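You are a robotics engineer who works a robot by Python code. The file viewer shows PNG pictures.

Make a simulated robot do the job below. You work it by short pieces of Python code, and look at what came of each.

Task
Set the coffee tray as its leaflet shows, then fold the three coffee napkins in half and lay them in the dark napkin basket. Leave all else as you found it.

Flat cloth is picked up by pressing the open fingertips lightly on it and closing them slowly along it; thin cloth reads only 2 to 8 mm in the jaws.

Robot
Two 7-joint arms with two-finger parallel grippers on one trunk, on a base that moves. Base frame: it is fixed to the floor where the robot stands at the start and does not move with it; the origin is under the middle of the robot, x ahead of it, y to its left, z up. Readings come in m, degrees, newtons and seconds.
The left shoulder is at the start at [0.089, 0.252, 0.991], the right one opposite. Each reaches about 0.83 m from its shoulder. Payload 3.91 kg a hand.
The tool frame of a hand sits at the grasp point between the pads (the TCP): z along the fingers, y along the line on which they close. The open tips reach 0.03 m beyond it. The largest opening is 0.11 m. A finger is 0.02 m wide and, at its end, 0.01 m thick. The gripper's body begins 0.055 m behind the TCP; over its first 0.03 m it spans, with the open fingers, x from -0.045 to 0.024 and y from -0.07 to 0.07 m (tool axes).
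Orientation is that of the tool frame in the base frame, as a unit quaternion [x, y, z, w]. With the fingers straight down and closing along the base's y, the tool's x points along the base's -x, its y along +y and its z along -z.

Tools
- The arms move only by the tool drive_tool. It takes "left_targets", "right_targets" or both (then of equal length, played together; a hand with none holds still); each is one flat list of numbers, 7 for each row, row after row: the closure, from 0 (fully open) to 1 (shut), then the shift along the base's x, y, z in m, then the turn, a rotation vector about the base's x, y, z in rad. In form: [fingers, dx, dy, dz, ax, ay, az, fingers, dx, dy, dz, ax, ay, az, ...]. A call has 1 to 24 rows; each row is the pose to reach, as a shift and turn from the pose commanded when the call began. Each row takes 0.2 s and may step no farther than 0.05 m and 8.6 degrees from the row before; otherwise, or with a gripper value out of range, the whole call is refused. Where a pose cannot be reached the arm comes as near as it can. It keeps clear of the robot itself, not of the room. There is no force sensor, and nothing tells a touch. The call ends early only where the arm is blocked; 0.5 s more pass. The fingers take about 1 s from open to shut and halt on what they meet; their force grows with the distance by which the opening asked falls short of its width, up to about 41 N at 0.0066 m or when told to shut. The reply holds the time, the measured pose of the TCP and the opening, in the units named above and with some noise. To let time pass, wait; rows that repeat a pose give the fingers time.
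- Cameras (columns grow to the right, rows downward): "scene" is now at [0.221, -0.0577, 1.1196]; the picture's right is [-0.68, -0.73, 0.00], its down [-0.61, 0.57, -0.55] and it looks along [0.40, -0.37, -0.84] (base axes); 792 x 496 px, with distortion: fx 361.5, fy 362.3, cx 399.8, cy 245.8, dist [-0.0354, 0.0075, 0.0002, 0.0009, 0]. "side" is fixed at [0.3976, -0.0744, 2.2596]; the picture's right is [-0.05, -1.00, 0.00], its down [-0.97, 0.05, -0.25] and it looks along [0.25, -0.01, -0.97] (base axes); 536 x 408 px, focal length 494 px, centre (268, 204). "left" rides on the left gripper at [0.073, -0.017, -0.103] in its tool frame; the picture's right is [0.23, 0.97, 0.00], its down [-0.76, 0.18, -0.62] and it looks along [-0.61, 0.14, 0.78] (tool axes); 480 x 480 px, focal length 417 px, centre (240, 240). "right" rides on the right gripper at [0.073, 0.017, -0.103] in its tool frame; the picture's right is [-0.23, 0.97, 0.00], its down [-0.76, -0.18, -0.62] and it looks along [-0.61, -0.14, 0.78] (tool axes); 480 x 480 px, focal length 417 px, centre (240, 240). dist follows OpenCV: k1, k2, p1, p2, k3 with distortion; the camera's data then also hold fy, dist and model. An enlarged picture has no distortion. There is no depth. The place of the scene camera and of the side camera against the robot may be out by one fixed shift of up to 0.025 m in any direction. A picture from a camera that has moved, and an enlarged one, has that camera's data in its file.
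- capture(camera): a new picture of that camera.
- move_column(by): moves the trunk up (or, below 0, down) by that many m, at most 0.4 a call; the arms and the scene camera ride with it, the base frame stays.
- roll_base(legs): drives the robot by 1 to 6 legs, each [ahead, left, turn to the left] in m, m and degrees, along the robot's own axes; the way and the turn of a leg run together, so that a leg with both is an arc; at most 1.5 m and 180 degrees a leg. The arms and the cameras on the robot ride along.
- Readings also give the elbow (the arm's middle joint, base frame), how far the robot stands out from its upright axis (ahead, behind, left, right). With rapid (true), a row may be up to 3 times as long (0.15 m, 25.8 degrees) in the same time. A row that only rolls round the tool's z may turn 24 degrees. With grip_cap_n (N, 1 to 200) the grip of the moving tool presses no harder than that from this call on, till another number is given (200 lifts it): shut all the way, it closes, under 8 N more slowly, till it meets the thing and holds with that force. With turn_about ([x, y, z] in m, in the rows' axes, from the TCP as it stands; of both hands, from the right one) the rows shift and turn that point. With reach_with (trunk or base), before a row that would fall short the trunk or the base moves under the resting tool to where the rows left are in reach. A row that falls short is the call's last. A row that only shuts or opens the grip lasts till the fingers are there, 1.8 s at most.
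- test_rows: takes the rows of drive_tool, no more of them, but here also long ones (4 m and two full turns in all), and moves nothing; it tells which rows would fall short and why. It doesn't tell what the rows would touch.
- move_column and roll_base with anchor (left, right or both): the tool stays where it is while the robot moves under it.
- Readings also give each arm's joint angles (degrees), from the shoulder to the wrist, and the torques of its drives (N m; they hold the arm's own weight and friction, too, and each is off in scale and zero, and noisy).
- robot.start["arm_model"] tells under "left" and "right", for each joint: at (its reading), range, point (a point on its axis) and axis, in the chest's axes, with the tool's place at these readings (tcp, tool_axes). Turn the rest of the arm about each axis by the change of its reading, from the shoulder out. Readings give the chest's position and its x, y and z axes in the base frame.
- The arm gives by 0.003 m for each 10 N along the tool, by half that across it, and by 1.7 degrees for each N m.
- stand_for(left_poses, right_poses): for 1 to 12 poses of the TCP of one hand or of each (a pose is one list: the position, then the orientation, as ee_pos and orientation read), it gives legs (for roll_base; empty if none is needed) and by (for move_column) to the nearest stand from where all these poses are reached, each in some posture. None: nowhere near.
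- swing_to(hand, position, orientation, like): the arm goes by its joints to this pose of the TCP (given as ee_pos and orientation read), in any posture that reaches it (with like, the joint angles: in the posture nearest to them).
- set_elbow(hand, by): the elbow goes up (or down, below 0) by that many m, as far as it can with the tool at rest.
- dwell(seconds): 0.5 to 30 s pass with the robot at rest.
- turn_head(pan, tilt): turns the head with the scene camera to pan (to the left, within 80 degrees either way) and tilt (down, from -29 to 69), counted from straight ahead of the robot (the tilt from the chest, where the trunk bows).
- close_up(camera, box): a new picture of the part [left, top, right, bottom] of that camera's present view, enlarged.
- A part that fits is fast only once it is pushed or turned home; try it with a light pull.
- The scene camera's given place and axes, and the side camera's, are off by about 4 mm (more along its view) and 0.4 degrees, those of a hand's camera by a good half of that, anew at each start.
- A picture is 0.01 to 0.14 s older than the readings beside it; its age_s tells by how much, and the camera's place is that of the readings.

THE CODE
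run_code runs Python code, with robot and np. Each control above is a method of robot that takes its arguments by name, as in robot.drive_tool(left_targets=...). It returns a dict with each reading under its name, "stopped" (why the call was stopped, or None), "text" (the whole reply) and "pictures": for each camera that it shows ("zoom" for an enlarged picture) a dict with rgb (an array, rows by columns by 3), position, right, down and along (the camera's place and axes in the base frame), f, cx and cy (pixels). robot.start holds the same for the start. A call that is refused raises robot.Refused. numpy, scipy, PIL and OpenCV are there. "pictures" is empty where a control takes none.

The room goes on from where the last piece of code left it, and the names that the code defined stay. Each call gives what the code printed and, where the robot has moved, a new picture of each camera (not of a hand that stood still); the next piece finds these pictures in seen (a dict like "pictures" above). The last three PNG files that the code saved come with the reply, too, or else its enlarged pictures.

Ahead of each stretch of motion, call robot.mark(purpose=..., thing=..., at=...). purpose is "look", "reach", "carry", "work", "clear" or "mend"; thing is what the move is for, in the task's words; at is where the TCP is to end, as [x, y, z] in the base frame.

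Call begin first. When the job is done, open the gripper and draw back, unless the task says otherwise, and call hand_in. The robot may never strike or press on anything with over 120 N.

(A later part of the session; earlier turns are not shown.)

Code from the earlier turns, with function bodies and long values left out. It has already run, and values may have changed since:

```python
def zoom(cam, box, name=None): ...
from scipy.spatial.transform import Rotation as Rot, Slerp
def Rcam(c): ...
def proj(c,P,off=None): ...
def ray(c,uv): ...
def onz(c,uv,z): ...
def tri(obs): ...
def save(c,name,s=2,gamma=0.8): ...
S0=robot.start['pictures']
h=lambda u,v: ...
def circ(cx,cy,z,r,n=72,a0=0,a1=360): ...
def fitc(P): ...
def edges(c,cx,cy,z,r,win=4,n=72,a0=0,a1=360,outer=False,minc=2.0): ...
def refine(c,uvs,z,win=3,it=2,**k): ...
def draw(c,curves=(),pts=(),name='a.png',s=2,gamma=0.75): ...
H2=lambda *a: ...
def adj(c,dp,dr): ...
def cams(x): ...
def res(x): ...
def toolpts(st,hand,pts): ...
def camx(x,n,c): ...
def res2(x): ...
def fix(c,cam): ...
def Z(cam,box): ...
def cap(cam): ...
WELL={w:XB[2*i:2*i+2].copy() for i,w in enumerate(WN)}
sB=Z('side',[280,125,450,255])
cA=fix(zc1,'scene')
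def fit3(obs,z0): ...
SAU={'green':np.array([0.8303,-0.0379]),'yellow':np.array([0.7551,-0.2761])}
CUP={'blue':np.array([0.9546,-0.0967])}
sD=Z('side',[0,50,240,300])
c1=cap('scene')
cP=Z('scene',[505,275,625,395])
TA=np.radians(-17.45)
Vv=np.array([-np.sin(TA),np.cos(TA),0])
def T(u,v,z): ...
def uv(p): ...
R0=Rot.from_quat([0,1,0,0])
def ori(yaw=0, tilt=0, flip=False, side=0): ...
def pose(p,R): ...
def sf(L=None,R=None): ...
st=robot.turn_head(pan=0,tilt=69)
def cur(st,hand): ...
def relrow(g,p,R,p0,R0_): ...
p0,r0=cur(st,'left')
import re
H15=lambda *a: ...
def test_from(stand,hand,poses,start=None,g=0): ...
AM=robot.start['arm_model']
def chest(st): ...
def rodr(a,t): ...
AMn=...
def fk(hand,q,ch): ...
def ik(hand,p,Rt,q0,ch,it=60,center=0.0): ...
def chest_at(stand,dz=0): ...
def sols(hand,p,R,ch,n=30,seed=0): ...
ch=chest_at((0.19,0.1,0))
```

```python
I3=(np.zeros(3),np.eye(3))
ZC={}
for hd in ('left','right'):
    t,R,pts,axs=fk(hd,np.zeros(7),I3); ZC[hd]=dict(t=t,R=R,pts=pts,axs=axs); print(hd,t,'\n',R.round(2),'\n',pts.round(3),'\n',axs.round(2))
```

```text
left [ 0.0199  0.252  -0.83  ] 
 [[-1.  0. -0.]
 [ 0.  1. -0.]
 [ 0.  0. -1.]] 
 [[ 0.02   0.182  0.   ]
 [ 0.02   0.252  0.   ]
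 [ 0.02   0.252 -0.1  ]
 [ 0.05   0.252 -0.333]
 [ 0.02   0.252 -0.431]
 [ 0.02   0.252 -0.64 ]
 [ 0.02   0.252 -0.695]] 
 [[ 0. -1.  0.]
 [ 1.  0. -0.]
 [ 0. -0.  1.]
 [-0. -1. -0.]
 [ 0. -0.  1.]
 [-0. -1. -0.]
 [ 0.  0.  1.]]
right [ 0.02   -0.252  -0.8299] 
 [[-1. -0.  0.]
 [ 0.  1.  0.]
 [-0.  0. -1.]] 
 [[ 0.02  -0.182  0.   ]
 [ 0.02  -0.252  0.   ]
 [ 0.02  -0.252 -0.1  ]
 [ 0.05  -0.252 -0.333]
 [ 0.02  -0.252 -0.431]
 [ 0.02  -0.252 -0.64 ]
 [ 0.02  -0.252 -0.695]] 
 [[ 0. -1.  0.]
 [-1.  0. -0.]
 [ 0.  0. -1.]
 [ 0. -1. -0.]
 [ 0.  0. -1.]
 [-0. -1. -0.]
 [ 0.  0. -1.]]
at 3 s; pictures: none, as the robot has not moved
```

```python
RNG=AMn['left']['rng']; E0=np.array([0.03,0,-0.333]); F0=np.array([-0.03,0,-0.307])
_q4=np.linspace(10.8,150,400); _d=np.linalg.norm(E0+Rot.from_euler('y',-_q4[:,None],degrees=True).apply(F0),axis=1)
PS=np.radians(np.arange(-180,180,5.))
def wrap(a,lo=-180): return (a-lo)%360+lo
def boxd(P):  # distance to the chest box (chest axes)
    lo=np.array([-0.12,-0.17,-0.45]); hi=np.array([0.125,0.17,0.10])
    return np.linalg.norm(np.maximum(np.maximum(lo-P,P-hi),0),axis=-1)
def aik(hand,p,R,ch,wsign=-1):
    sg=1 if hand=='left' else -1; S=np.array([0.02,sg*0.252,0])
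    Rc=ch[1].T@R.as_matrix(); pc=ch[1].T@(np.array(p)-ch[0]); W=pc-0.19*Rc[:,2]; w=W-S; d=np.linalg.norm(w)
    if d>_d[0] or d<_d[-1]: return None
    q4=np.interp(-d,-_d,_q4); R4=rodr([0,-1,0],np.radians(q4)); wl=E0+R4@F0
    a=np.cross(wl,w); Ra=rodr(a/np.linalg.norm(a),np.arctan2(np.linalg.norm(a),wl@w))
    Rs=Rot.from_rotvec(PS[:,None]*(w/d)).as_matrix()@Ra
    e=Rot.from_matrix(Rs).as_euler('YXZ',degrees=True)
    Rw=np.transpose(Rs@R4,(0,2,1))@Rc@np.diag([-1.,1,-1])
    f=Rot.from_matrix(Rw).as_euler('ZYZ',degrees=True)
    if wsign>0: f=np.c_[wrap(f[:,0]+180),-f[:,1],wrap(f[:,2]+180)]
    q=np.c_[wrap(-e[:,0],-128),sg*e[:,1],sg*e[:,2],np.full(len(PS),q4),sg*f[:,0],-f[:,1],sg*f[:,2]]
    El=S+Rs@E0
    marg=np.minimum(q-RNG[:,0],RNG[:,1]-q); marg[:,3]=min(q4-20,144-q4)
    ts=np.linspace(0.45,1,5)[:,None,None]; seg=np.concatenate([S+(El-S)*ts,El+(W-El)*np.linspace(0,1,6)[:,None,None]])
    cl=min(boxd(pc+Rc@[0.073,0,-0.103])-0.03,boxd(W)-0.06)
    cl=np.minimum(boxd(seg).min(0)-0.06,cl)
    return q,El@ch[1].T+ch[0],marg.min(1),cl
def score(hand,p,R,ch,ret=False):
    r=aik(hand,p,R,ch)
    if r is None: return (-50,None,None) if ret else -50
    q,El,m,cl=r; s=np.minimum(np.minimum(m,cl*600),(El[:,2]-0.91)*300)
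    i=np.argmax(s); return (s[i],q[i],El[i]) if ret else s[i]
print(score('left',T(.804,.453,.82),ori(-65),chest_at((0.19,0.1,0)),True))
HDL={'red':-20,'green':-40,'blue':-80,'yellow':-50}
tasks={}
for c,w in (('blue','B'),('green','G'),('yellow','Y'),('red','R')):
    a=np.r_[SAU[c],0.82]; b=np.r_[WELL[w],0.85]
    tasks['s'+c]=[(a,[-70,-50] ,b,[-45],t) for t in (0,15,30)]+[(a,[70,50],b,[45],t) for t in (0,15,30)]
    a=np.r_[CUP[c],0.835]; b=np.r_[WELL[w],0.87]
    tasks['c'+c]=[(a,[y-HDL[c]],b,[y],t) for t in (0,15,30) for y in (-45,-25,0,25)]
tasks['pot']=[(T(.779,-.194,.9),[0],np.r_[WELL['P'],0.92],[0],t) for t in (0,20)]
tasks['bowl']=[(T(.922,-.235,.83),[-20,20],np.r_[WELL['S'],0.85],[-45,0,45],t) for t in (0,15,30)]
tasks['wlid']=[(T(.937,-.082,.83),[-20,20],np.r_[WELL['S'],0.9],[-45,0,45],t) for t in (0,15,30)]
tasks['tlid']=[(T(.775,.331,.83),[-45,0,45],np.r_[WELL['P'],0.97],[-45,0,45],t) for t in (0,15,30)]
def evalstand(stand,dz=0):
    ch=chest_at(stand,dz); out={}
    for n,opts in tasks.items():
        best=(-99,)
        for hd in ('left','right'):
            for a,ya,b,yb,t in opts:
                s1=max((score(hd,a,ori(y,t),ch),y) for y in ya)
                if s1[0]<best[0]: continue
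                s2=max((score(hd,b,ori(y,t),ch),y) for y in yb)
                s=min(s1[0],s2[0])
                if s>best[0]+1: best=(round(float(s)),hd[0],s1[1],s2[1],t)
        out[n]=best
    return out
import time; t0=time.time()
for dz in (0,0.12):
  for stand in ((0.2,0.06,0),(0.2,0.06,-10),(0.2,0.12,-10),(0.24,0.06,0),(0.24,0.1,-10)):
    o=evalstand(stand,dz); print(dz,stand,o)
print(time.time()-t0)
```

```text
(np.float64(30.449344493430146), array([ 138.0104,   47.3694, -105.9922,   78.4916,   99.2857,  -84.5507,  -35.4349]), array([0.6725, 0.3948, 1.0343]))
0 (0.2, 0.06, 0) {'sblue': (2, 'l', -70, -45, 30), 'cblue': (2, 'l', 35, -45, 30), 'sgreen': (26, 'l', -50, -45, 15), 'cgreen': (26, 'l', -5, -45, 15), 'syellow': (-6, 'r', -50, -45, 0), 'cyellow': (-27, 'l', 5, -45, 30), 'sred': (4, 'l', -50, -45, 0), 'cred': (-7, 'l', -25, -45, 15), 'pot': (16, 'r', 0, 0, 0), 'bowl': (-50, 'l', 20, 45, 0), 'wlid': (-50, 'l', 20, 45, 0), 'tlid': (-20, 'l', -45, -45, 30)}
0 (0.2, 0.06, -10) {'sblue': (18, 'l', -70, -45, 30), 'cblue': (18, 'l', 35, -45, 30), 'sgreen': (30, 'l', -70, -45, 0), 'cgreen': (28, 'l', -5, -45, 0), 'syellow': (3, 'r', -50, -45, 0), 'cyellow': (0, 'l', 5, -45, 15), 'sred': (5, 'l', 70, 45, 0), 'cred': (-3, 'l', -25, -45, 0), 'pot': (20, 'r', 0, 0, 0), 'bowl': (-50, 'l', 20, 45, 0), 'wlid': (-17, 'l', -20, -45, 30), 'tlid': (-7, 'l', -45, -45, 30)}
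0 (0.2, 0.12, -10) {'sblue': (4, 'l', -70, -45, 30), 'cblue': (4, 'l', 35, -45, 30), 'sgreen': (28, 'l', -50, -45, 15), 'cgreen': (28, 'l', -5, -45, 15), 'syellow': (0, 'r', -50, -45, 0), 'cyellow': (-8, 'l', 5, -45, 15), 'sred': (9, 'l', -50, -45, 0), 'cred': (2, 'l', -25, -45, 0), 'pot': (18, 'r', 0, 0, 0), 'bowl': (-3, 'r', -20, 45, 15), 'wlid': (-3, 'r', 20, 45, 30), 'tlid': (-21, 'l', -45, -45, 30)}
0 (0.24, 0.06, 0) {'sblue': (-1, 'l', -70, -45, 30), 'cblue': (0, 'l', 35, -45, 30), 'sgreen': (22, 'l', -50, -45, 15), 'cgreen': (23, 'l', -5, -45, 15), 'syellow': (-16, 'l', -50, -45, 0), 'cyellow': (-21, 'l', 5, -45, 15), 'sred': (-15, 'l', -50, -45, 0), 'cred': (-18, 'l', -25, -45, 0), 'pot': (9, 'r', 0, 0, 0), 'bowl': (-50, 'l', 20, 45, 0), 'wlid': (-25, 'l', -20, -45, 30), 'tlid': (-19, 'l', -45, -45, 30)}
0 (0.24, 0.1, -10) {'sblue': (4, 'l', -70, -45, 30), 'cblue': (5, 'l', 35, -45, 30), 'sgreen': (24, 'l', -50, -45, 0), 'cgreen': (25, 'l', -5, -45, 0), 'syellow': (-13, 'l', -50, -45, 0), 'cyellow': (-11, 'l', 5, -45, 0), 'sred': (-11, 'l', 50, 45, 0), 'cred': (-18, 'l', -25, -45, 0), 'pot': (18, 'r', 0, 0, 0), 'bowl': (-50, 'l', 20, 45, 0), 'wlid': (-25, 'l', -20, -45, 30), 'tlid': (-17, 'l', 45, -45, 30)}
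0.12 (0.2, 0.06, 0) {'sblue': (9, 'l', -50, -45, 30), 'cblue': (8, 'l', 35, -45, 30), 'sgreen': (29, 'l', -70, -45, 15), 'cgreen': (28, 'l', -5, -45, 15), 'syellow': (0, 'l', -70, -45, 30), 'cyellow': (-6, 'l', 5, -45, 30), 'sred': (15, 'l', -50, -45, 0), 'cred': (3, 'l', -25, -45, 15), 'pot': (13, 'r', 0, 0, 0), 'bowl': (-50, 'l', 20, 45, 0), 'wlid': (-50, 'l', 20, 45, 0), 'tlid': (-27, 'l', -45, -45, 30)}
0.12 (0.2, 0.06, -10) {'sblue': (23, 'l', -50, -45, 30), 'cblue': (23, 'l', 35, -45, 30), 'sgreen': (31, 'l', -70, -45, 0), 'cgreen': (30, 'l', -5, -45, 0), 'syellow': (7, 'l', -70, -45, 15), 'cyellow': (6, 'l', 5, -45, 15), 'sred': (14, 'l', -50, -45, 0), 'cred': (13, 'l', -25, -45, 0), 'pot': (22, 'r', 0, 0, 0), 'bowl': (-6, 'r', -20, 45, 15), 'wlid': (-19, 'l', -20, -45, 30), 'tlid': (-14, 'l', -45, -45, 30)}
0.12 (0.2, 0.12, -10) {'sblue': (10, 'l', -70, -45, 30), 'cblue': (9, 'l', 35, -45, 30), 'sgreen': (30, 'l', -70, -45, 15), 'cgreen': (29, 'l', -5, -45, 15), 'syellow': (1, 'r', -50, -45, 0), 'cyellow': (-3, 'l', 5, -45, 30), 'sred': (15, 'l', -50, -45, 0), 'cred': (14, 'l', -25, -45, 0), 'pot': (24, 'r', 0, 0, 0), 'bowl': (-1, 'r', -20, 45, 30), 'wlid': (-4, 'r', 20, 45, 30), 'tlid': (-27, 'l', 45, -45, 30)}
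0.12 (0.24, 0.06, 0) {'sblue': (7, 'l', -50, -45, 30), 'cblue': (6, 'l', 35, -45, 30), 'sgreen': (24, 'l', -70, -45, 15), 'cgreen': (23, 'l', -5, -45, 15), 'syellow': (-9, 'l', -70, -45, 15), 'cyellow': (-16, 'l', 5, -45, 15), 'sred': (5, 'l', -50, -45, 0), 'cred': (-2, 'l', -25, -45, 0), 'pot': (5, 'r', 0, 0, 0), 'bowl': (-50, 'l', 20, 45, 0), 'wlid': (-30, 'l', -20, -45, 30), 'tlid': (-22, 'r', 45, 45, 30)}
0.12 (0.24, 0.1, -10) {'sblue': (12, 'l', -70, -45, 30), 'cblue': (11, 'l', 35, -45, 30), 'sgreen': (26, 'l', -50, -45, 0), 'cgreen': (25, 'l', -5, -45, 0), 'syellow': (-6, 'l', -70, -45, 15), 'cyellow': (-7, 'l', 5, -45, 15), 'sred': (11, 'l', -50, -45, 0), 'cred': (3, 'l', -25, -45, 0), 'pot': (15, 'r', 0, 0, 0), 'bowl': (-50, 'l', 20, 45, 0), 'wlid': (-27, 'l', -20, -45, 30), 'tlid': (-24, 'l', 45, -45, 30)}
2.1973180770874023
at 3 s; pictures: none, as the robot has not moved
```

```python
ch=chest_at((0.2,0.06,0))
for hd,p,R in (('right',T(.922,-.235,.83),ori(0,15)),('right',T(.922,-.235,.83),ori(0,30)),('right',T(.483,-.229,.85),ori(0,0)),('right',T(.483,-.229,.85),ori(0,15)),('right',T(.483,-.229,.85),ori(45,15)),('right',T(.493,-.102,.85),ori(45,0)),('left',T(.493,.018,.85),ori(-45,0))):
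    s,q,El=score(hd,p,R,ch,True)
    if q is None: print('none'); continue
    t,Rm,pts,_=fk(hd,q,ch); print(round(s),q.round(),uv(El),El[2].round(2),(t-p).round(4),np.degrees(Rot.from_matrix(Rm@R.inv().as_matrix()).magnitude()).round(2))
```

```text
35 [ 134.   32. -102.   60.   93.  -73.   28.] [ 0.5849 -0.3449] 1.03 [-0.0001  0.0003 -0.0001] 0.01
34 [ 134.   41. -103.   77.   78.  -60.   41.] [ 0.5597 -0.3864] 1.02 [-0.      0.0003 -0.0002] 0.01
none
none
none
-6 [ 173.   37. -123.  150.  110.  -60.   51.] [ 0.4922 -0.3739] 1.19 [-0.      0.0002 -0.0003] 0.01
4 [ 116.   -0.  -74.  122.   90. -109.   76.] [0.6188 0.2814] 0.94 [-0.0003 -0.      0.0001] 0.0
at 3 s; pictures: none, as the robot has not moved
```

```python
def chest_at(stand,dz=0):
    su,sv,sh=stand; Rs=Rot.from_euler('z',TA+np.radians(sh)).as_matrix()
    pitch=36.2*(1-dz/0.264)**0.7
    return T(su,sv,0)+Rs@np.array([0.0738-0.25*dz,0,1.0038+dz]),Rs@Rot.from_euler('y',pitch,degrees=True).as_matrix()
for c,w in (('blue','B'),('green','G'),('yellow','Y'),('red','R')):
    a=np.r_[CUP[c],0.835]; b=np.r_[WELL[w],0.87]
    tasks['c'+c]=[(a,[y-HDL[c]],b,[y],t) for t in (0,15,30) for y in (-45,-25,0,25,45)]
import itertools
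out=[]
t0=time.time()
for dz,su,sv,sh in itertools.product((0,0.1,0.18),(0.14,0.18,0.22,0.26),(0.04,0.10,0.16),(-20,-10,0)):
    o=evalstand((su,sv,sh),dz)
    A=min(o[k][0] for k in o if k[0] in 'sc'); B=min(o[k][0] for k in ('pot','bowl','wlid','tlid'))
    out.append((A,B,dz,su,sv,sh,o))
print(time.time()-t0)
for key in (lambda a:-a[0],lambda a:-a[1],lambda a:-min(a[0],a[1])):
    for a in sorted(out,key=key)[:4]: print(a)
    print()
```

```text
18.799334049224854
(18, -50, 0.18, 0.18, 0.1, -20, {'sblue': (32, 'l', -50, -45, 30), 'cblue': (30, 'l', 35, -45, 30), 'sgreen': (40, 'l', -50, -45, 0), 'cgreen': (33, 'l', 40, 0, 15), 'syellow': (21, 'l', -70, -45, 30), 'cyellow': (18, 'l', 5, -45, 30), 'sred': (25, 'l', -50, -45, 0), 'cred': (20, 'l', 20, 0, 15), 'pot': (31, 'r', 0, 0, 20), 'bowl': (-50, 'l', 20, 45, 0), 'wlid': (-50, 'l', 20, 45, 0), 'tlid': (3, 'l', -45, -45, 30)})
(17, -50, 0.1, 0.14, 0.1, -20, {'sblue': (35, 'l', -50, -45, 30), 'cblue': (29, 'l', 35, -45, 30), 'sgreen': (39, 'l', -50, -45, 0), 'cgreen': (30, 'l', 40, 0, 15), 'syellow': (24, 'l', -70, -45, 30), 'cyellow': (18, 'l', 5, -45, 30), 'sred': (22, 'l', -50, -45, 0), 'cred': (17, 'l', 45, 25, 15), 'pot': (23, 'r', 0, 0, 20), 'bowl': (-50, 'l', 20, 45, 0), 'wlid': (-50, 'l', 20, 45, 0), 'tlid': (0, 'l', -45, -45, 30)})
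(17, -50, 0.1, 0.18, 0.1, -20, {'sblue': (32, 'l', -50, -45, 30), 'cblue': (32, 'l', 35, -45, 30), 'sgreen': (34, 'l', -70, -45, 0), 'cgreen': (32, 'l', -5, -45, 0), 'syellow': (18, 'l', -50, -45, 30), 'cyellow': (17, 'l', 5, -45, 30), 'sred': (18, 'l', -50, -45, 0), 'cred': (17, 'l', -25, -45, 0), 'pot': (28, 'r', 0, 0, 20), 'bowl': (-50, 'l', 20, 45, 0), 'wlid': (-10, 'l', -20, -45, 30), 'tlid': (-2, 'l', -45, -45, 30)})
(15, -50, 0.18, 0.22, 0.04, -10, {'sblue': (29, 'l', -50, -45, 30), 'cblue': (29, 'l', 35, -45, 30), 'sgreen': (36, 'l', -50, -45, 0), 'cgreen': (27, 'l', 40, 0, 15), 'syellow': (18, 'l', -70, -45, 30), 'cyellow': (17, 'l', 5, -45, 30), 'sred': (19, 'l', -50, -45, 0), 'cred': (15, 'l', 45, 25, 15), 'pot': (28, 'r', 0, 0, 0), 'bowl': (2, 'r', -20, 45, 30), 'wlid': (-50, 'l', 20, 45, 0), 'tlid': (-1, 'l', -45, -45, 30)})

(-50, 0, 0.18, 0.26, 0.16, 0, {'sblue': (-15, 'l', -70, -45, 30), 'cblue': (6, 'r', 35, -45, 30), 'sgreen': (14, 'l', -70, -45, 30), 'cgreen': (14, 'l', -5, -45, 30), 'syellow': (-5, 'r', -50, -45, 0), 'cyellow': (-50, 'l', 5, -45, 0), 'sred': (-1, 'l', -50, -45, 15), 'cred': (-1, 'l', -25, -45, 15), 'pot': (16, 'r', 0, 0, 0), 'bowl': (5, 'r', -20, 45, 30), 'wlid': (0, 'r', 20, 45, 30), 'tlid': (3, 'r', 45, 45, 30)})
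(-50, -1, 0.18, 0.22, 0.16, 0, {'sblue': (-15, 'l', -50, -45, 30), 'cblue': (-50, 'l', 35, -45, 0), 'sgreen': (15, 'l', -50, -45, 30), 'cgreen': (15, 'l', -5, -45, 30), 'syellow': (2, 'r', -50, -45, 0), 'cyellow': (-50, 'l', 5, -45, 0), 'sred': (8, 'l', -50, -45, 30), 'cred': (7, 'l', -25, -45, 30), 'pot': (24, 'r', 0, 0, 0), 'bowl': (9, 'r', -20, 45, 30), 'wlid': (4, 'r', 20, 45, 30), 'tlid': (-1, 'r', 45, 45, 30)})
(-50, -2, 0.1, 0.18, 0.16, 0, {'sblue': (-14, 'l', -50, -45, 30), 'cblue': (-50, 'l', 35, -45, 0), 'sgreen': (15, 'l', -50, -45, 30), 'cgreen': (15, 'l', -5, -45, 30), 'syellow': (-1, 'r', -50, -45, 0), 'cyellow': (-50, 'l', 5, -45, 0), 'sred': (8, 'l', -50, -45, 30), 'cred': (7, 'l', -25, -45, 30), 'pot': (27, 'r', 0, 0, 0), 'bowl': (4, 'r', -20, 45, 30), 'wlid': (2, 'r', 20, 45, 30), 'tlid': (-2, 'r', 45, 45, 30)})
(-50, -2, 0.1, 0.22, 0.16, 0, {'sblue': (-14, 'l', -70, -45, 30), 'cblue': (4, 'r', 35, -45, 30), 'sgreen': (14, 'l', -50, -45, 30), 'cgreen': (13, 'l', -5, -45, 30), 'syellow': (-20, 'l', -50, -45, 30), 'cyellow': (-50, 'l', 5, -45, 0), 'sred': (0, 'l', -50, -45, 15), 'cred': (-2, 'l', -25, -45, 15), 'pot': (19, 'r', 0, 0, 0), 'bowl': (0, 'r', -20, 45, 30), 'wlid': (-2, 'r', 20, 45, 30), 'tlid': (4, 'r', 45, 45, 30)})

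(11, -6, 0.18, 0.26, 0.04, -20, {'sblue': (31, 'l', -70, -45, 15), 'cblue': (30, 'l', 35, -45, 0), 'sgreen': (21, 'l', -50, -45, 0), 'cgreen': (19, 'l', -5, -45, 0), 'syellow': (19, 'l', -50, -45, 15), 'cyellow': (19, 'l', 5, -45, 15), 'sred': (11, 'l', 50, 45, 15), 'cred': (11, 'l', 65, 45, 15), 'pot': (27, 'r', 0, 0, 0), 'bowl': (-2, 'r', -20, 45, 30), 'wlid': (-6, 'l', -20, -45, 30), 'tlid': (10, 'l', -45, -45, 30)})
(-1, -8, 0, 0.22, 0.1, -20, {'sblue': (23, 'l', -50, -45, 30), 'cblue': (23, 'l', 35, -45, 30), 'sgreen': (23, 'l', -50, -45, 0), 'cgreen': (24, 'l', -5, -45, 0), 'syellow': (2, 'l', -50, -45, 0), 'cyellow': (3, 'l', 5, -45, 0), 'sred': (-1, 'l', 50, 45, 0), 'cred': (1, 'l', 65, 45, 0), 'pot': (22, 'r', 0, 0, 0), 'bowl': (-4, 'r', 20, 45, 30), 'wlid': (-8, 'r', 20, 45, 30), 'tlid': (-1, 'l', -45, -45, 30)})
(2, -9, 0.1, 0.26, 0.1, -20, {'sblue': (24, 'l', -70, -45, 30), 'cblue': (23, 'l', 35, -45, 30), 'sgreen': (23, 'l', -50, -45, 0), 'cgreen': (22, 'l', -5, -45, 0), 'syellow': (4, 'l', -70, -45, 15), 'cyellow': (2, 'l', 5, -45, 0), 'sred': (11, 'l', -50, -45, 0), 'cred': (8, 'l', -25, -45, 0), 'pot': (25, 'r', 0, 0, 0), 'bowl': (-3, 'r', 20, 45, 30), 'wlid': (-6, 'r', 20, 45, 30), 'tlid': (-9, 'l', -45, -45, 30)})
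(-4, -11, 0.1, 0.26, 0.04, -20, {'sblue': (28, 'l', -50, -45, 0), 'cblue': (27, 'l', 35, -45, 0), 'sgreen': (13, 'l', -50, -45, 0), 'cgreen': (12, 'l', -5, -45, 0), 'syellow': (14, 'l', -70, -45, 0), 'cyellow': (13, 'l', 5, -45, 0), 'sred': (0, 'l', -50, -45, 0), 'cred': (-4, 'l', -25, -45, 0), 'pot': (24, 'r', 0, 0, 0), 'bowl': (-8, 'l', -20, -45, 30), 'wlid': (-11, 'l', -20, -45, 30), 'tlid': (5, 'l', -45, -45, 30)})
at 3 s; pictures: none, as the robot has not moved
```

```python
robot.mark(purpose='reach',thing='blue saucer',at=[float(a) for a in T(.804,.453,.82)])
st=robot.move_column(by=0.12); print(st['text'])
```

```text
time_s: 5.0
left_ee_pos: [0.4877, -0.0511, 1.1169]
left_orientation: [0.001, 1.0, 0.0, -0.001]
left_gripper_width: 0.1101
left_joint angles: [129.4, -2.2, -66.3, 71.7, 92.9, -115.2, 76.6]
left_joint torques: [20.09, 0.54, 8.81, -0.27, 0.29, -0.19, -0.23]
left_elbow: [0.3966, 0.2095, 1.1771]
right_ee_pos: [0.3509, -0.3996, 1.1453]
right_orientation: [0.0, 1.0, 0.001, -0.002]
right_gripper_width: 0.1099
right_joint angles: [27.3, 112.0, 31.5, 115.5, -56.4, 104.5, -143.5]
right_joint torques: [7.34, 11.28, 6.99, -3.26, 0.18, 0.04, -0.08]
right_elbow: [0.1, -0.555, 1.2401]
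trunk travel left (down, up): [-0.37, 0.144]
robot x, y, heading: [-0.0005, 0.001, -0.2]
stands out: [0.533, 0.301, 0.314, 0.633]
chest position: [0.0524, -0.0004, 1.1144]
chest axes: [[0.8714, 0.0001, -0.4906], [0.0, 1.0, 0.0001], [0.4906, -0.0001, 0.8714]]
head pan, tilt: [0.0, 68.7]
at 5 s; pictures: scene, right, left, side
```

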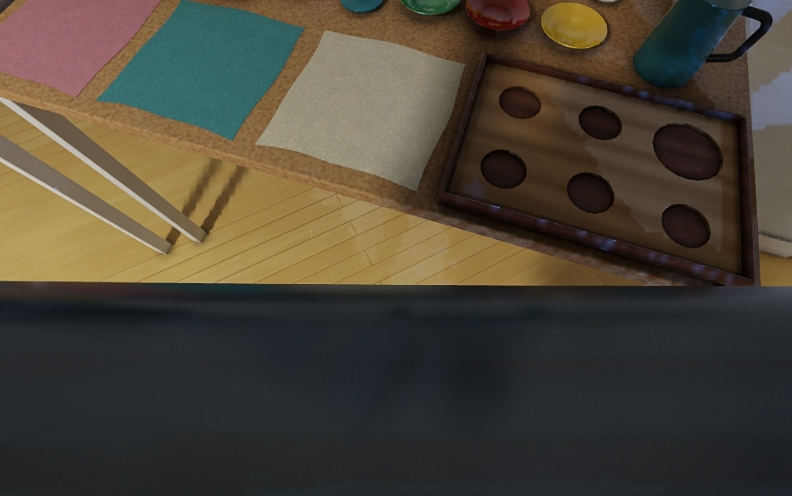

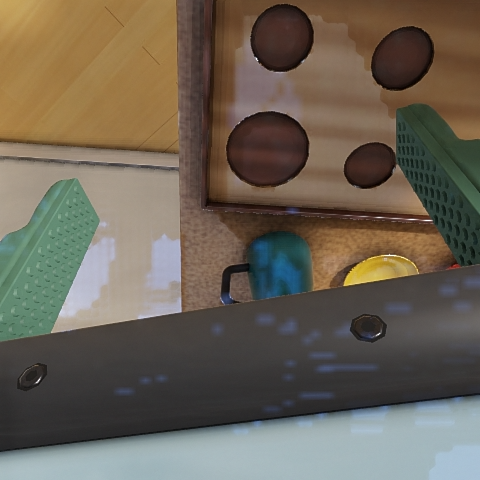

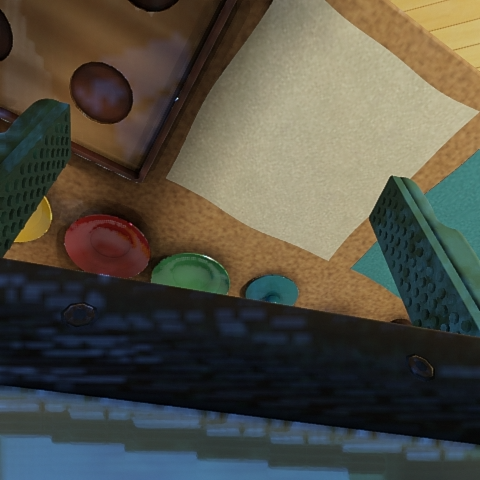

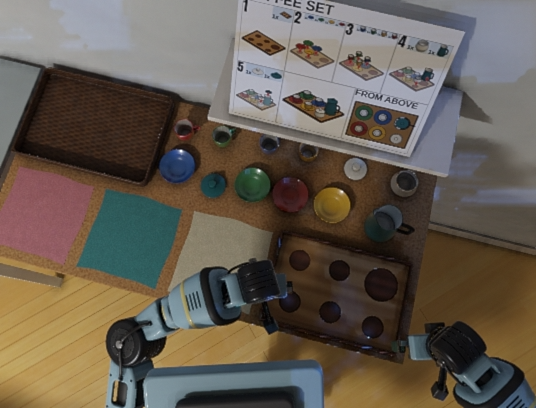

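```python
def snap(c,x,y,z,r,win=5,outer=False,**k):
    e=edges(c,x,y,z,r,win=win,**k); xx,res_=fitc(onz(c,e,z))
    e=edges(c,xx[0],xx[1],z,xx[2],win=2,outer=outer,**k); xx,res_=fitc(onz(c,e,z))
    return xx,e[np.abs(res_)<0.001]
r2=Z('right',[180,0,460,280]); l2=Z('left',[0,20,280,300])
for w in 'SPYB':
    xx,e=snap(r2,*WELL[w],0.7938,0.0495 if w=='P' else 0.0316,outer=True); print(w,xx,xx[:2]-WELL[w])
xx,e=snap(l2,*WELL['G'],0.7938,0.0316,outer=True); print('G',xx,xx[:2]-WELL['G'])
xx,e=snap(l2,*SAU['red'],0.8014,0.055); print('red',xx,xx[:2]-SAU['red'])
c3=Z('scene',[430,0,780,220])
for w in 'GBPRY':
    xx,e=snap(c3,*WELL[w],0.7938,0.0495 if w=='P' else 0.0316,win=7,outer=True); print('scene',w,xx,xx[:2]-WELL[w])
def S3(c,z): return np.r_[SAU[c],z]
def W3(w,z): return np.r_[WELL[w],z]
def C3(c,z): return np.r_[CUP[c],z]
for stand in ((0.19,0.09,-18),(0.21,0.08,-18)):
  for tl,yp in ((0,-45),(0,-135),(15,-45),(15,-135)):
    seq=[(S3('blue',.9),ori(-90,tl))]
    for c,w in (('blue','B'),('green','G'),('yellow','Y'),('red','R')):
        seq+=[(S3(c,.82),ori(-90,tl)),(W3(w,.87),ori(yp,tl)),(W3(w,.83),ori(yp,tl))]
    print(stand,tl,yp,test_from(stand,'left',seq)[:150])
```

```text
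S [ 0.3909 -0.3643  0.0317] [-0.0013 -0.0011]
P [ 0.5086 -0.4014  0.0494] [-0.0016 -0.0011]
Y [ 0.4384 -0.2465  0.0317] [-0.0015 -0.0012]
B [ 0.556  -0.2838  0.0316] [-0.0017 -0.0015]
G [ 0.5942 -0.169   0.0318] [ 0.0004 -0.0009]
red [ 0.7946 -0.1536  0.0549] [-0.0003 -0.0012]
scene G [ 0.5931 -0.166   0.0317] [-0.0007  0.0021]
scene B [ 0.5572 -0.2802  0.0317] [-0.0005  0.0022]
scene P [ 0.5095 -0.3978  0.0495] [-0.0007  0.0026]
scene R [ 0.4753 -0.1289  0.0317] [-0.0004  0.002 ]
scene Y [ 0.4393 -0.243   0.0317] [-0.0006  0.0023]
(0.19, 0.09, -18) 0 -45 every row is in reach
(0.19, 0.09, -18) 0 -135 every row is in reach
(0.19, 0.09, -18) 15 -45 every row is in reach
(0.19, 0.09, -18) 15 -135 every row is in reach
(0.21, 0.08, -18) 0 -45 every row is in reach
(0.21, 0.08, -18) 0 -135 every row is in reach
(0.21, 0.08, -18) 15 -45 every row is in reach
(0.21, 0.08, -18) 15 -135 every row is in reach
at 5 s; pictures: scene, side, 066_zoom.png, 067_zoom.png, 068_zoom.png
```

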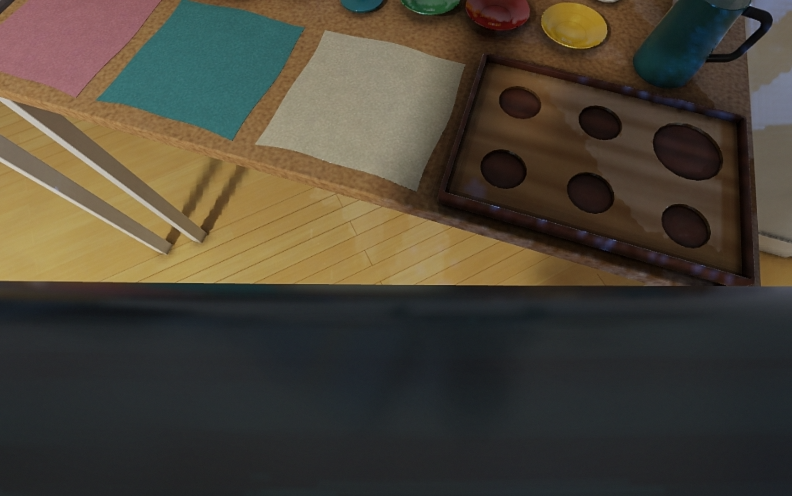

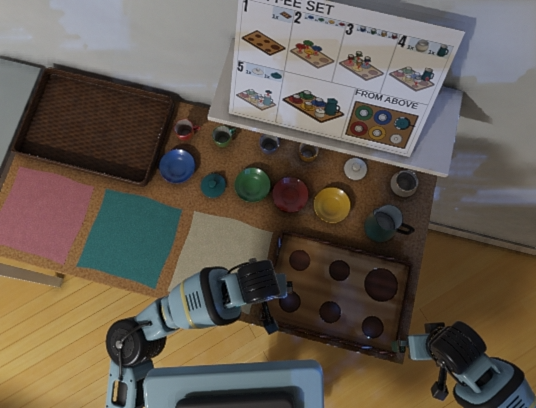

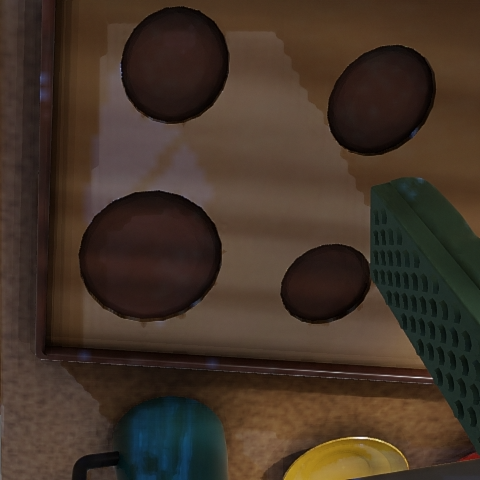

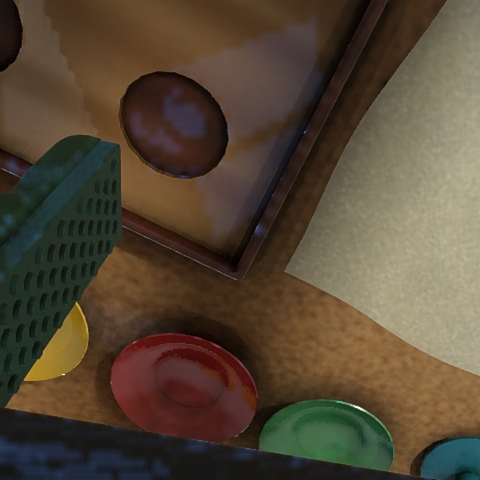

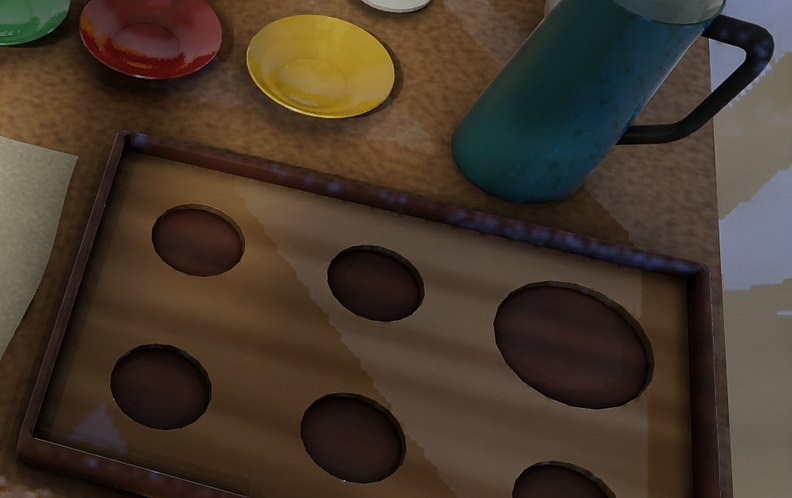

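```python
print('blue handle',uv(onz(cA,H2(722,166),0.832))-uv(CUP['blue']),'yellow',uv(onz(cA,H2(1175,80),0.832))-uv(CUP['yellow']),uv(onz(sB,H2(253,145),0.81))-uv(CUP['yellow']))
for stand in ((0.19,0.09,-18),(0.21,0.08,-18)):
  for c,w,ya,yb,tl in (('blue','B',20,-60,20),('green','G',0,-40,15),('yellow','Y',0,-55,25),('yellow','Y',-20,-75,25),('red','R',-20,-40,15),('red','R',-50,-70,10)):
    seq=[(T(.7,.2,.95),ori(ya,tl)),(C3(c,.88),ori(ya,tl)),(C3(c,.835),ori(ya,tl)),(W3(w,.92),ori(yb,tl)),(W3(w,.85),ori(yb,tl))]
    print(stand,c,ya,yb,tl,test_from(stand,'left',seq)[:150])
```

```text
blue handle [[ 0.0208 -0.0285]] yellow [[ 0.0124 -0.0367]] [[ 0.0216 -0.0321]]
(0.19, 0.09, -18) blue 20 -60 20 every row is in reach
(0.19, 0.09, -18) green 0 -40 15 every row is in reach
(0.19, 0.09, -18) yellow 0 -55 25 every row is in reach
(0.19, 0.09, -18) yellow -20 -75 25 every row is in reach
(0.19, 0.09, -18) red -20 -40 15 every row is in reach
(0.19, 0.09, -18) red -50 -70 10 every row is in reach
(0.21, 0.08, -18) blue 20 -60 20 every row is in reach
(0.21, 0.08, -18) green 0 -40 15 every row is in reach
(0.21, 0.08, -18) yellow 0 -55 25 every row is in reach
(0.21, 0.08, -18) yellow -20 -75 25 every row is in reach
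(0.21, 0.08, -18) red -20 -40 15 left hand would fall short: row 4, 5 (row 4: joint 4 at its end (1 is at the shoulder); short by 0.179 m and 6.0 degrees; another posture of the arm r
(0.21, 0.08, -18) red -50 -70 10 every row is in reach
at 5 s; pictures: scene, side
```

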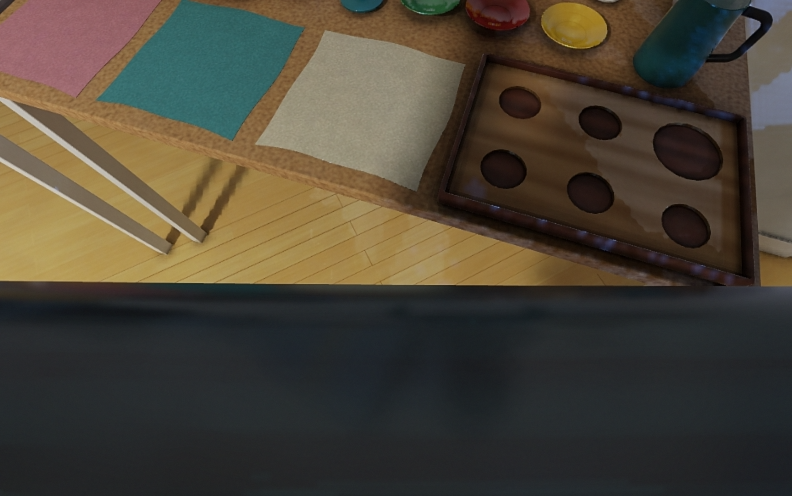

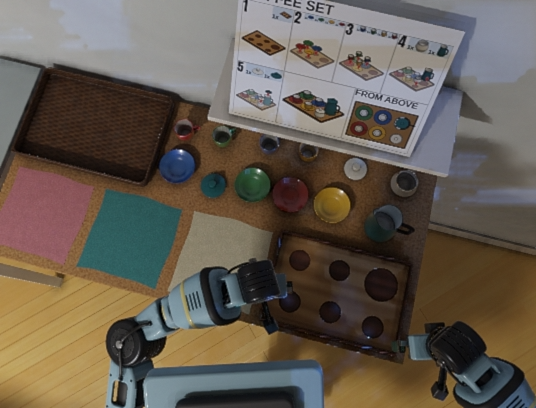

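```python
def leg_to(stand,st):
    su,sv,sh=stand; x,y,hd=st['robot x, y, heading']; th=TA+np.radians(sh)-np.radians(hd)
    d=Rot.from_euler('z',-np.radians(hd)-th/2).apply(T(su,sv,0)-[x,y,0])
    if abs(th)>1e-3: d*= (th/2)/np.sin(th/2)
    return [float(d[0]),float(d[1]),float(np.degrees(th))]
def where(st):
    x,y,hd=st['robot x, y, heading']; return np.r_[uv([x,y,0]),hd-np.degrees(TA)]
leg=leg_to((0.195,0.09,-18),st); print(leg)
st=robot.roll_base(legs=[leg]); print(st['stopped'],where(st))
st=robot.turn_head(pan=25,tilt=47); print(st['text'])
```

```text
[0.19830155595026414, 0.09191820167699911, -35.24999999999999]
None [  0.1949   0.0916 -18.45  ]
time_s: 8.8
left_ee_pos: [0.5774, -0.3013, 1.1164]
left_orientation: [0.31, 0.951, 0.0, 0.0]
left_gripper_width: 0.1101
left_joint angles: [129.5, -2.1, -66.3, 71.8, 92.8, -115.2, 76.7]
left_joint torques: [19.73, 0.79, 8.47, 0.21, 0.28, -0.12, -0.21]
left_elbow: [0.655, -0.0335, 1.176]
right_ee_pos: [0.2623, -0.5009, 1.1457]
right_orientation: [0.31, 0.951, 0.001, -0.001]
right_gripper_width: 0.1099
right_joint angles: [27.4, 112.0, 31.6, 115.5, -56.4, 104.5, -143.5]
right_joint torques: [6.65, 11.07, 6.9, -3.1, 0.08, -0.09, -0.14]
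right_elbow: [-0.0307, -0.4801, 1.243]
trunk travel left (down, up): [-0.37, 0.145]
robot x, y, heading: [0.2136, 0.0288, -36.0]
stands out: [0.532, 0.301, 0.314, 0.633]
chest position: [0.2568, -0.0027, 1.1164]
chest axes: [[0.7046, -0.5129, -0.4904], [0.5885, 0.8085, 0.0], [0.3965, -0.2886, 0.8715]]
head pan, tilt: [24.9, 46.9]
at 9 s; pictures: scene, right, left, side
```

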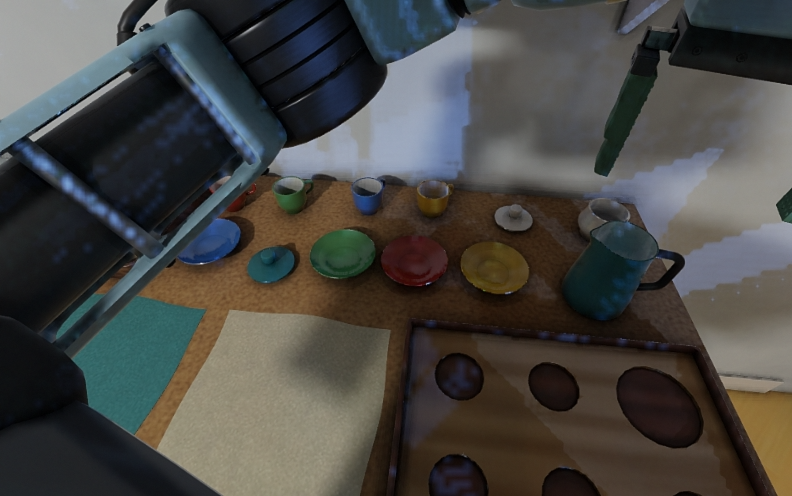

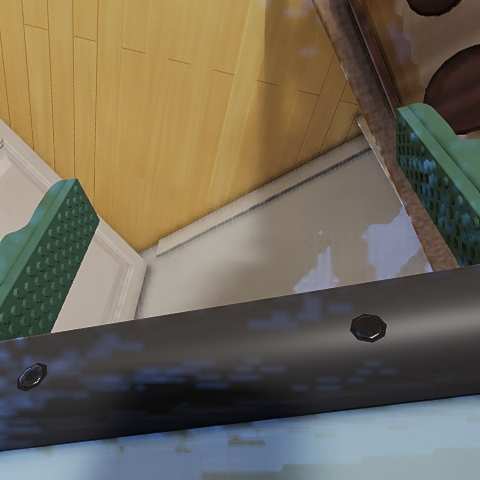

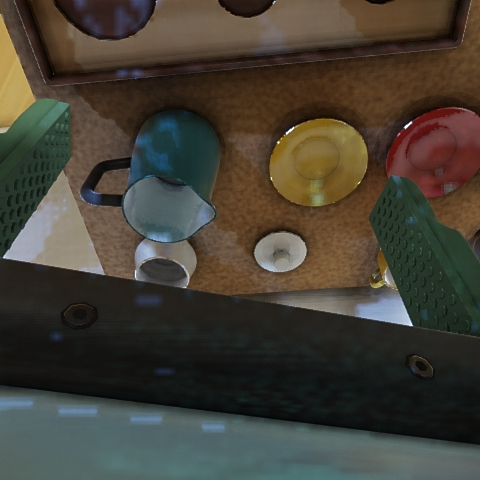

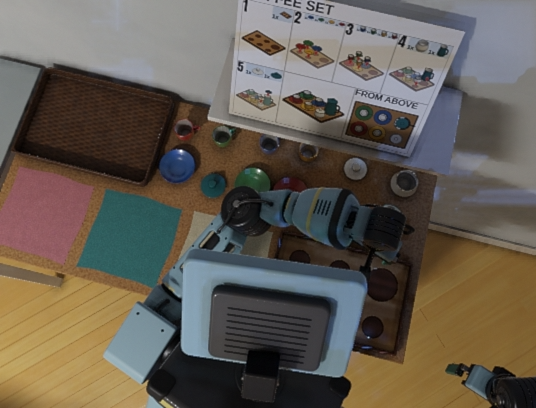

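```python
l3=Z('left',[240,70,480,310])
xx,e=snap(l3,*SAU['yellow'],0.8014,0.055,win=6); print('L yellow',xx,xx[:2]-SAU['yellow'])
xx,e=snap(l3,0.8704,-0.3609,0.7874,0.0354,win=6); print('L white lid',xx)
c4=Z('scene',[230,150,560,330]); c5=Z('scene',[400,290,740,496])
for c in ('green','red','yellow'):
    xx,e=snap(c4,*SAU[c],0.8014,0.055,win=7); print('scene',c,xx,xx[:2]-SAU[c])
for w in 'GBP':
    xx,e=snap(c5,*WELL[w],0.7938,0.0495 if w=='P' else 0.0316,win=8,outer=True); print('scene',w,xx,xx[:2]-WELL[w])
c6=Z('scene',[260,150,470,240]); draw(c6,[circ(*CUP[c],0.8352,0.03) for c in CUP],name='a.png',s=1.5)
l4=Z('left',[60,90,320,350]); save(l4,'b.png')
```

```text
L yellow [ 0.7553 -0.2776  0.0549] [ 0.0002 -0.0015]
L white lid [ 0.8721 -0.3623  0.0351]
scene green [ 0.8299 -0.0368  0.0546] [-0.0004  0.0011]
scene red [ 0.7935 -0.1507  0.0547] [-0.0014  0.0017]
scene yellow [ 0.7546 -0.2745  0.0548] [-0.0005  0.0016]
scene G [ 0.5937 -0.1669  0.0318] [-0.0001  0.0012]
scene B [ 0.5577 -0.2811  0.0318] [-0.      0.0012]
scene P [ 0.51   -0.399   0.0496] [-0.0002  0.0013]
at 9 s; pictures: a.png, b.png
```

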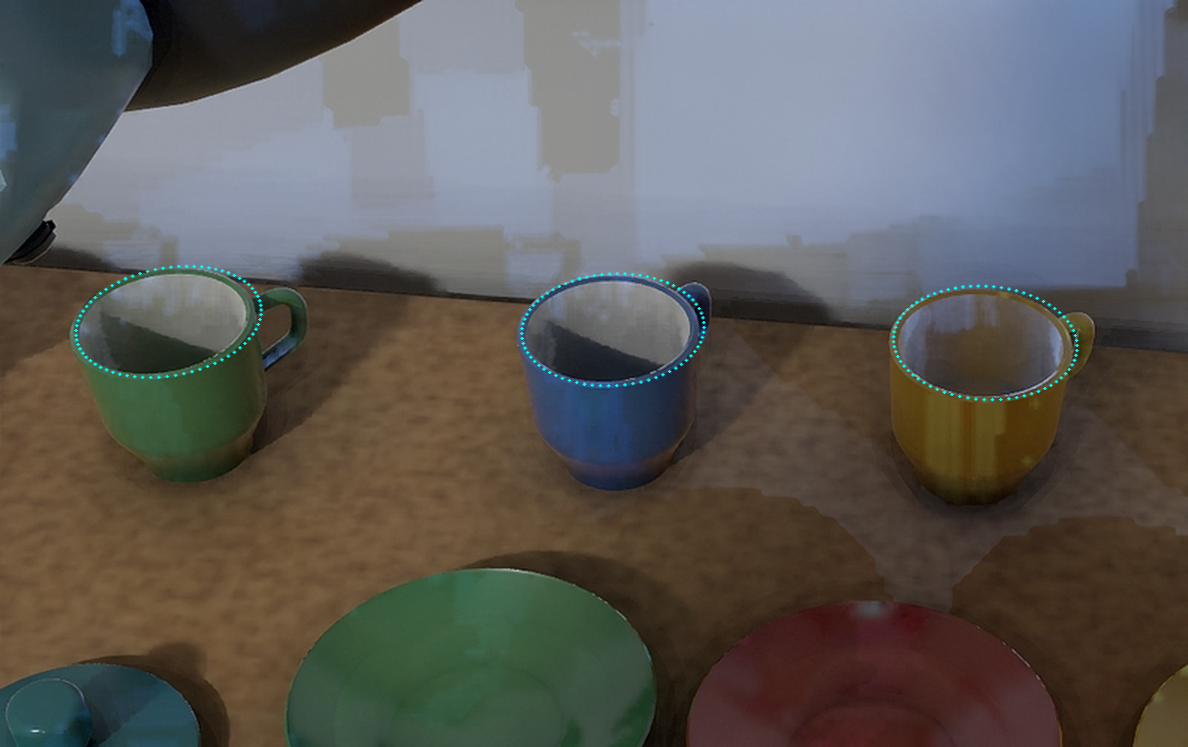

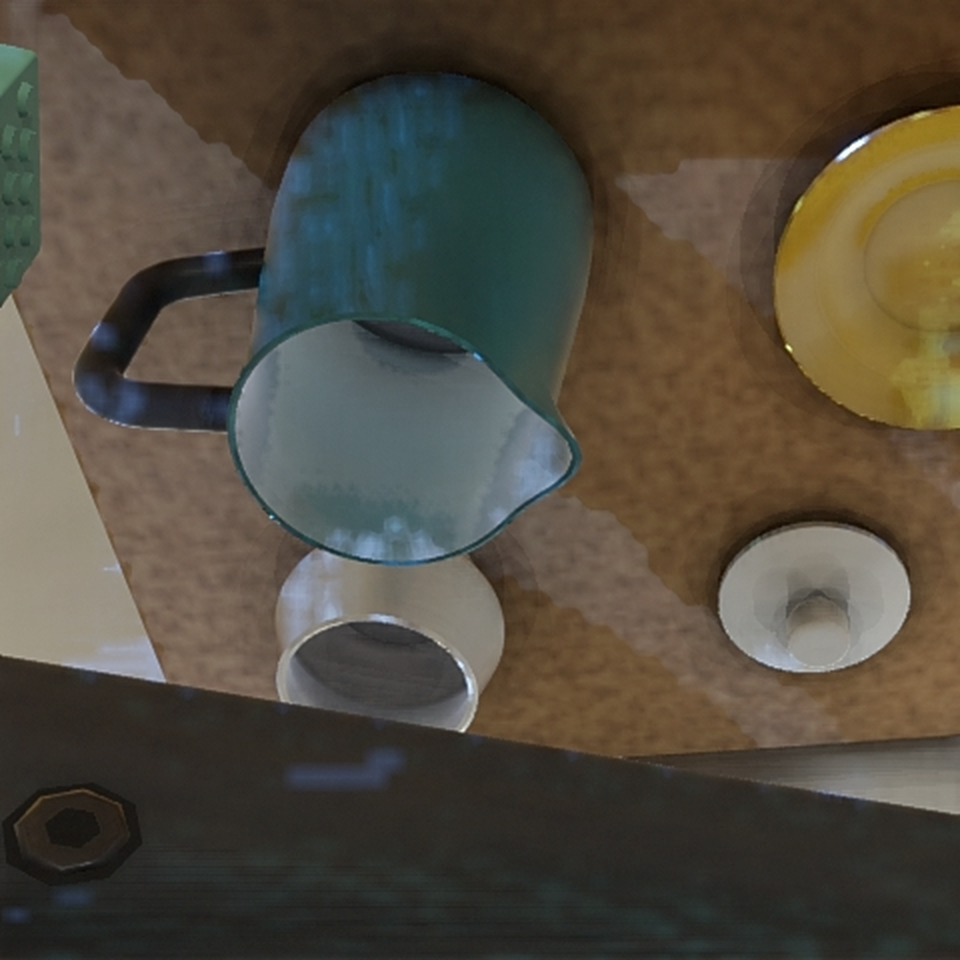

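```python
CMD={}; GR={'left':0.0,'right':0.0}
def sync(s=None,hands=('left','right')):
    s=s or st
    for hd in hands: CMD[hd]=cur(s,hd)
sync()
def dense(start,wps,blend=0.04):
    # wps: (p,R,g[,blend]); returns dense samples of a corner-rounded path
    P=[np.array(start[0],float)]+[np.array(w[0],float) for w in wps]; Rs=[start[1]]+[w[1] for w in wps]; G=[start[2]]+[w[2] for w in wps]
    rv=[np.zeros(3)]
    for i in range(1,len(P)): rv.append((Rs[i]*Rs[0].inv()).as_rotvec())
    X=np.array([np.r_[p,r*0.33,g*0.05] for p,r,g in zip(P,rv,G)])
    out=[X[0]]
    for i in range(1,len(X)):
        if i<len(X)-1:
            b=wps[i-1][3] if len(wps[i-1])>3 else blend
            l0=np.linalg.norm(X[i]-X[i-1])+1e-9; l1=np.linalg.norm(X[i+1]-X[i])+1e-9
            a=X[i]+(X[i-1]-X[i])*min(b/l0,0.5); c=X[i]+(X[i+1]-X[i])*min(b/l1,0.5)
            out+=list(np.linspace(out[-1],a,40)[1:])
            for t in np.linspace(0,1,30)[1:]: out.append((1-t)**2*a+2*t*(1-t)*X[i]+t*t*c)
        else: out+=list(np.linspace(out[-1],X[i],40)[1:])
    return np.array(out)
def plan(hand,wps,v=0.045,v0=0.02,v1=0.008,acc=0.014,blend=0.04,n=None):
    p0,r0=CMD[hand]; X=dense((p0,r0,GR[hand]),wps,blend); d=np.diff(X,axis=0)
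    ds=np.maximum.reduce([np.linalg.norm(d[:,:3],axis=1),np.linalg.norm(d[:,3:6],axis=1),np.abs(d[:,6])])+1e-9
    s=np.r_[0,np.cumsum(ds)]; L=s[-1]; sm=(s[1:]+s[:-1])/2
    vel=np.minimum(v,np.minimum(np.sqrt(v0**2+2*acc*sm),np.sqrt(v1**2+2*acc*(L-sm))))
    t=np.r_[0,np.cumsum(ds/vel)]; n=n or max(1,int(np.ceil(t[-1]-1e-6)))
    tt=np.linspace(0,t[-1],n+1)[1:]
    Y=np.stack([np.interp(tt,t,X[:,k]) for k in range(7)],1)
    return np.c_[np.clip(Y[:,6]/0.05,0,1),Y[:,:3]-p0,Y[:,3:6]/0.33]
def send(rowsd,test=True,dry=False,**kw):
    global st
    n=len(next(iter(rowsd.values()))); assert n<=24,n
    k={hd+'_targets':[float(a) for a in np.array(r).ravel()] for hd,r in rowsd.items()}
    if test or dry:
        t=robot.test_rows(**k)['text']
        if dry: print(n,'rows:',t[:400]); return
        if 'short' in t: raise RuntimeError(t)
    st=robot.drive_tool(**k,**kw)
    for hd,r in rowsd.items():
        p0,r0=CMD[hd]; l=np.array(r)[-1]; CMD[hd]=(p0+l[1:4],Rot.from_rotvec(l[4:7])*r0); GR[hd]=float(l[0])
        p,R=cur(st,hd)
        print(hd,n,'rows t',st['time_s'],'uvz',np.r_[uv(p),p[2]].round(4),'err mm',((p-CMD[hd][0])*1000).round(1),'deg',np.degrees((R*CMD[hd][1].inv()).magnitude()).round(1),'w',st[hd+'_gripper_width'],'q',np.round(st[hd+'_joint angles']).astype(int).tolist(),'elbow',np.r_[uv(st[hd+'_elbow']),st[hd+'_elbow'][2]].round(2))
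    if st['stopped']: print('STOPPED',st['stopped']); raise RuntimeError(st['text'])
def go(hand,wps,dry=False,test=True,cap=None,pre=None,post=None,**k):
    rows=plan(hand,wps,**k)
    if pre is not None: rows=np.vstack([pre,rows])
    if post is not None:
        for g in post: rows=np.vstack([rows,np.r_[g,rows[-1,1:]]])
    send({hand:rows},test=test,dry=dry,**({'grip_cap_n':cap} if cap else {}))
def grip(hand,gs,cap=None):
    send({hand:np.array([[g,0,0,0,0,0,0] for g in np.atleast_1d(gs)],float)},test=False,**({'grip_cap_n':cap} if cap else {}))
def mark(purpose,thing,at): robot.mark(purpose=purpose,thing=thing,at=[float(a) for a in at])
Rp=ori(-90)
mark('reach','blue saucer',S3('blue',0.8195))
wp=[(T(.67,.22,.99),ori(-60),0,0.15),(S3('blue',0.875)+0.03*Vv,Rp,0)]
go('left',wp)
```

```text
left 17 rows t 12.6 uvz [0.8047 0.4843 0.8739] err mm [ 1.3  1.2 -1.1] deg 0.3 w 0.1101 q [107, 82, -84, 89, 89, -85, -64] elbow [0.52 0.59 1.09]
at 13 s; pictures: scene, left, side
```

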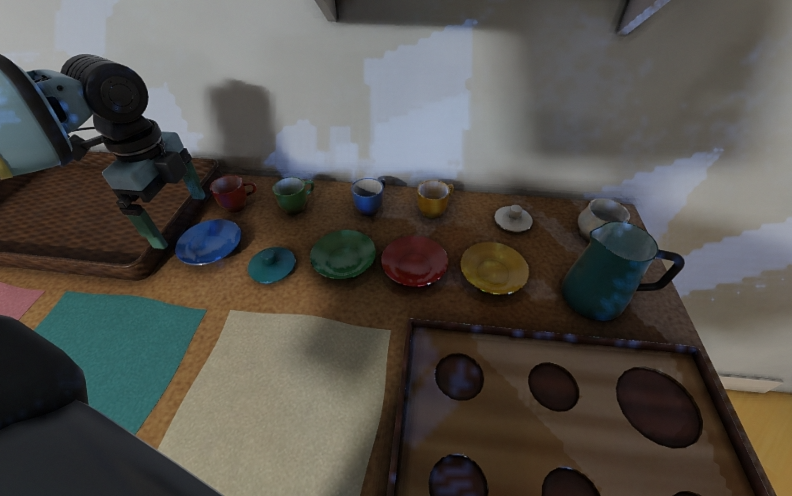

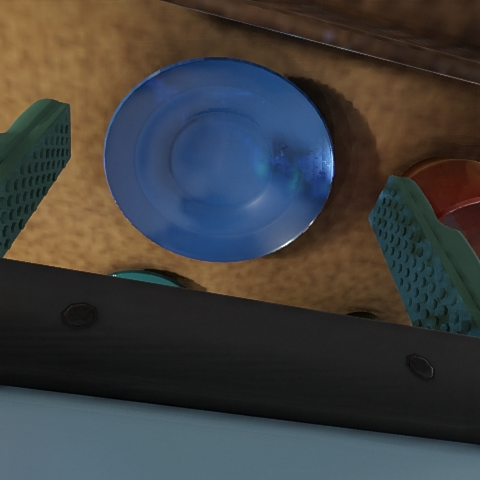

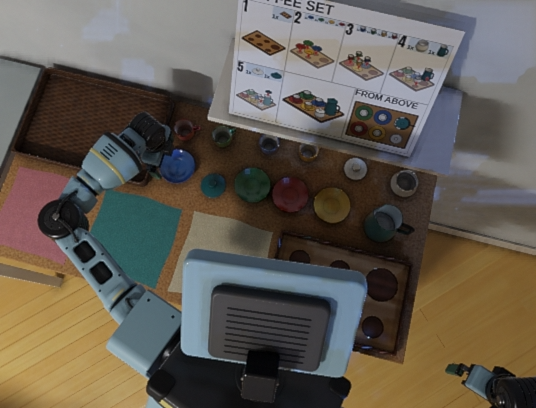

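```python
lb=Z('left',[85,25,355,295])
xx,e=snap(lb,*SAU['blue'],0.8014,0.055,win=10,outer=True); print(xx,uv(xx[:2]),uv(SAU['blue']))
cb=Z('scene',[160,200,260,280]); x2,e2=snap(cb,*SAU['blue'],0.8014,0.055,win=10,outer=True); print(x2)
sb=Z('side',[150,140,205,190])
print(fit3([(lb,e),(cb,e2)],0.80))
draw(lb,pts=[e],name='a.png')
```

```text
[0.903  0.1893 0.0546] [0.8047 0.4513] [0.8039 0.4528]
[0.902  0.1923 0.055 ]
(array([0.902 , 0.1909, 0.8023, 0.0547]), np.float64(0.001088600941638772))
at 13 s; pictures: a.png
```

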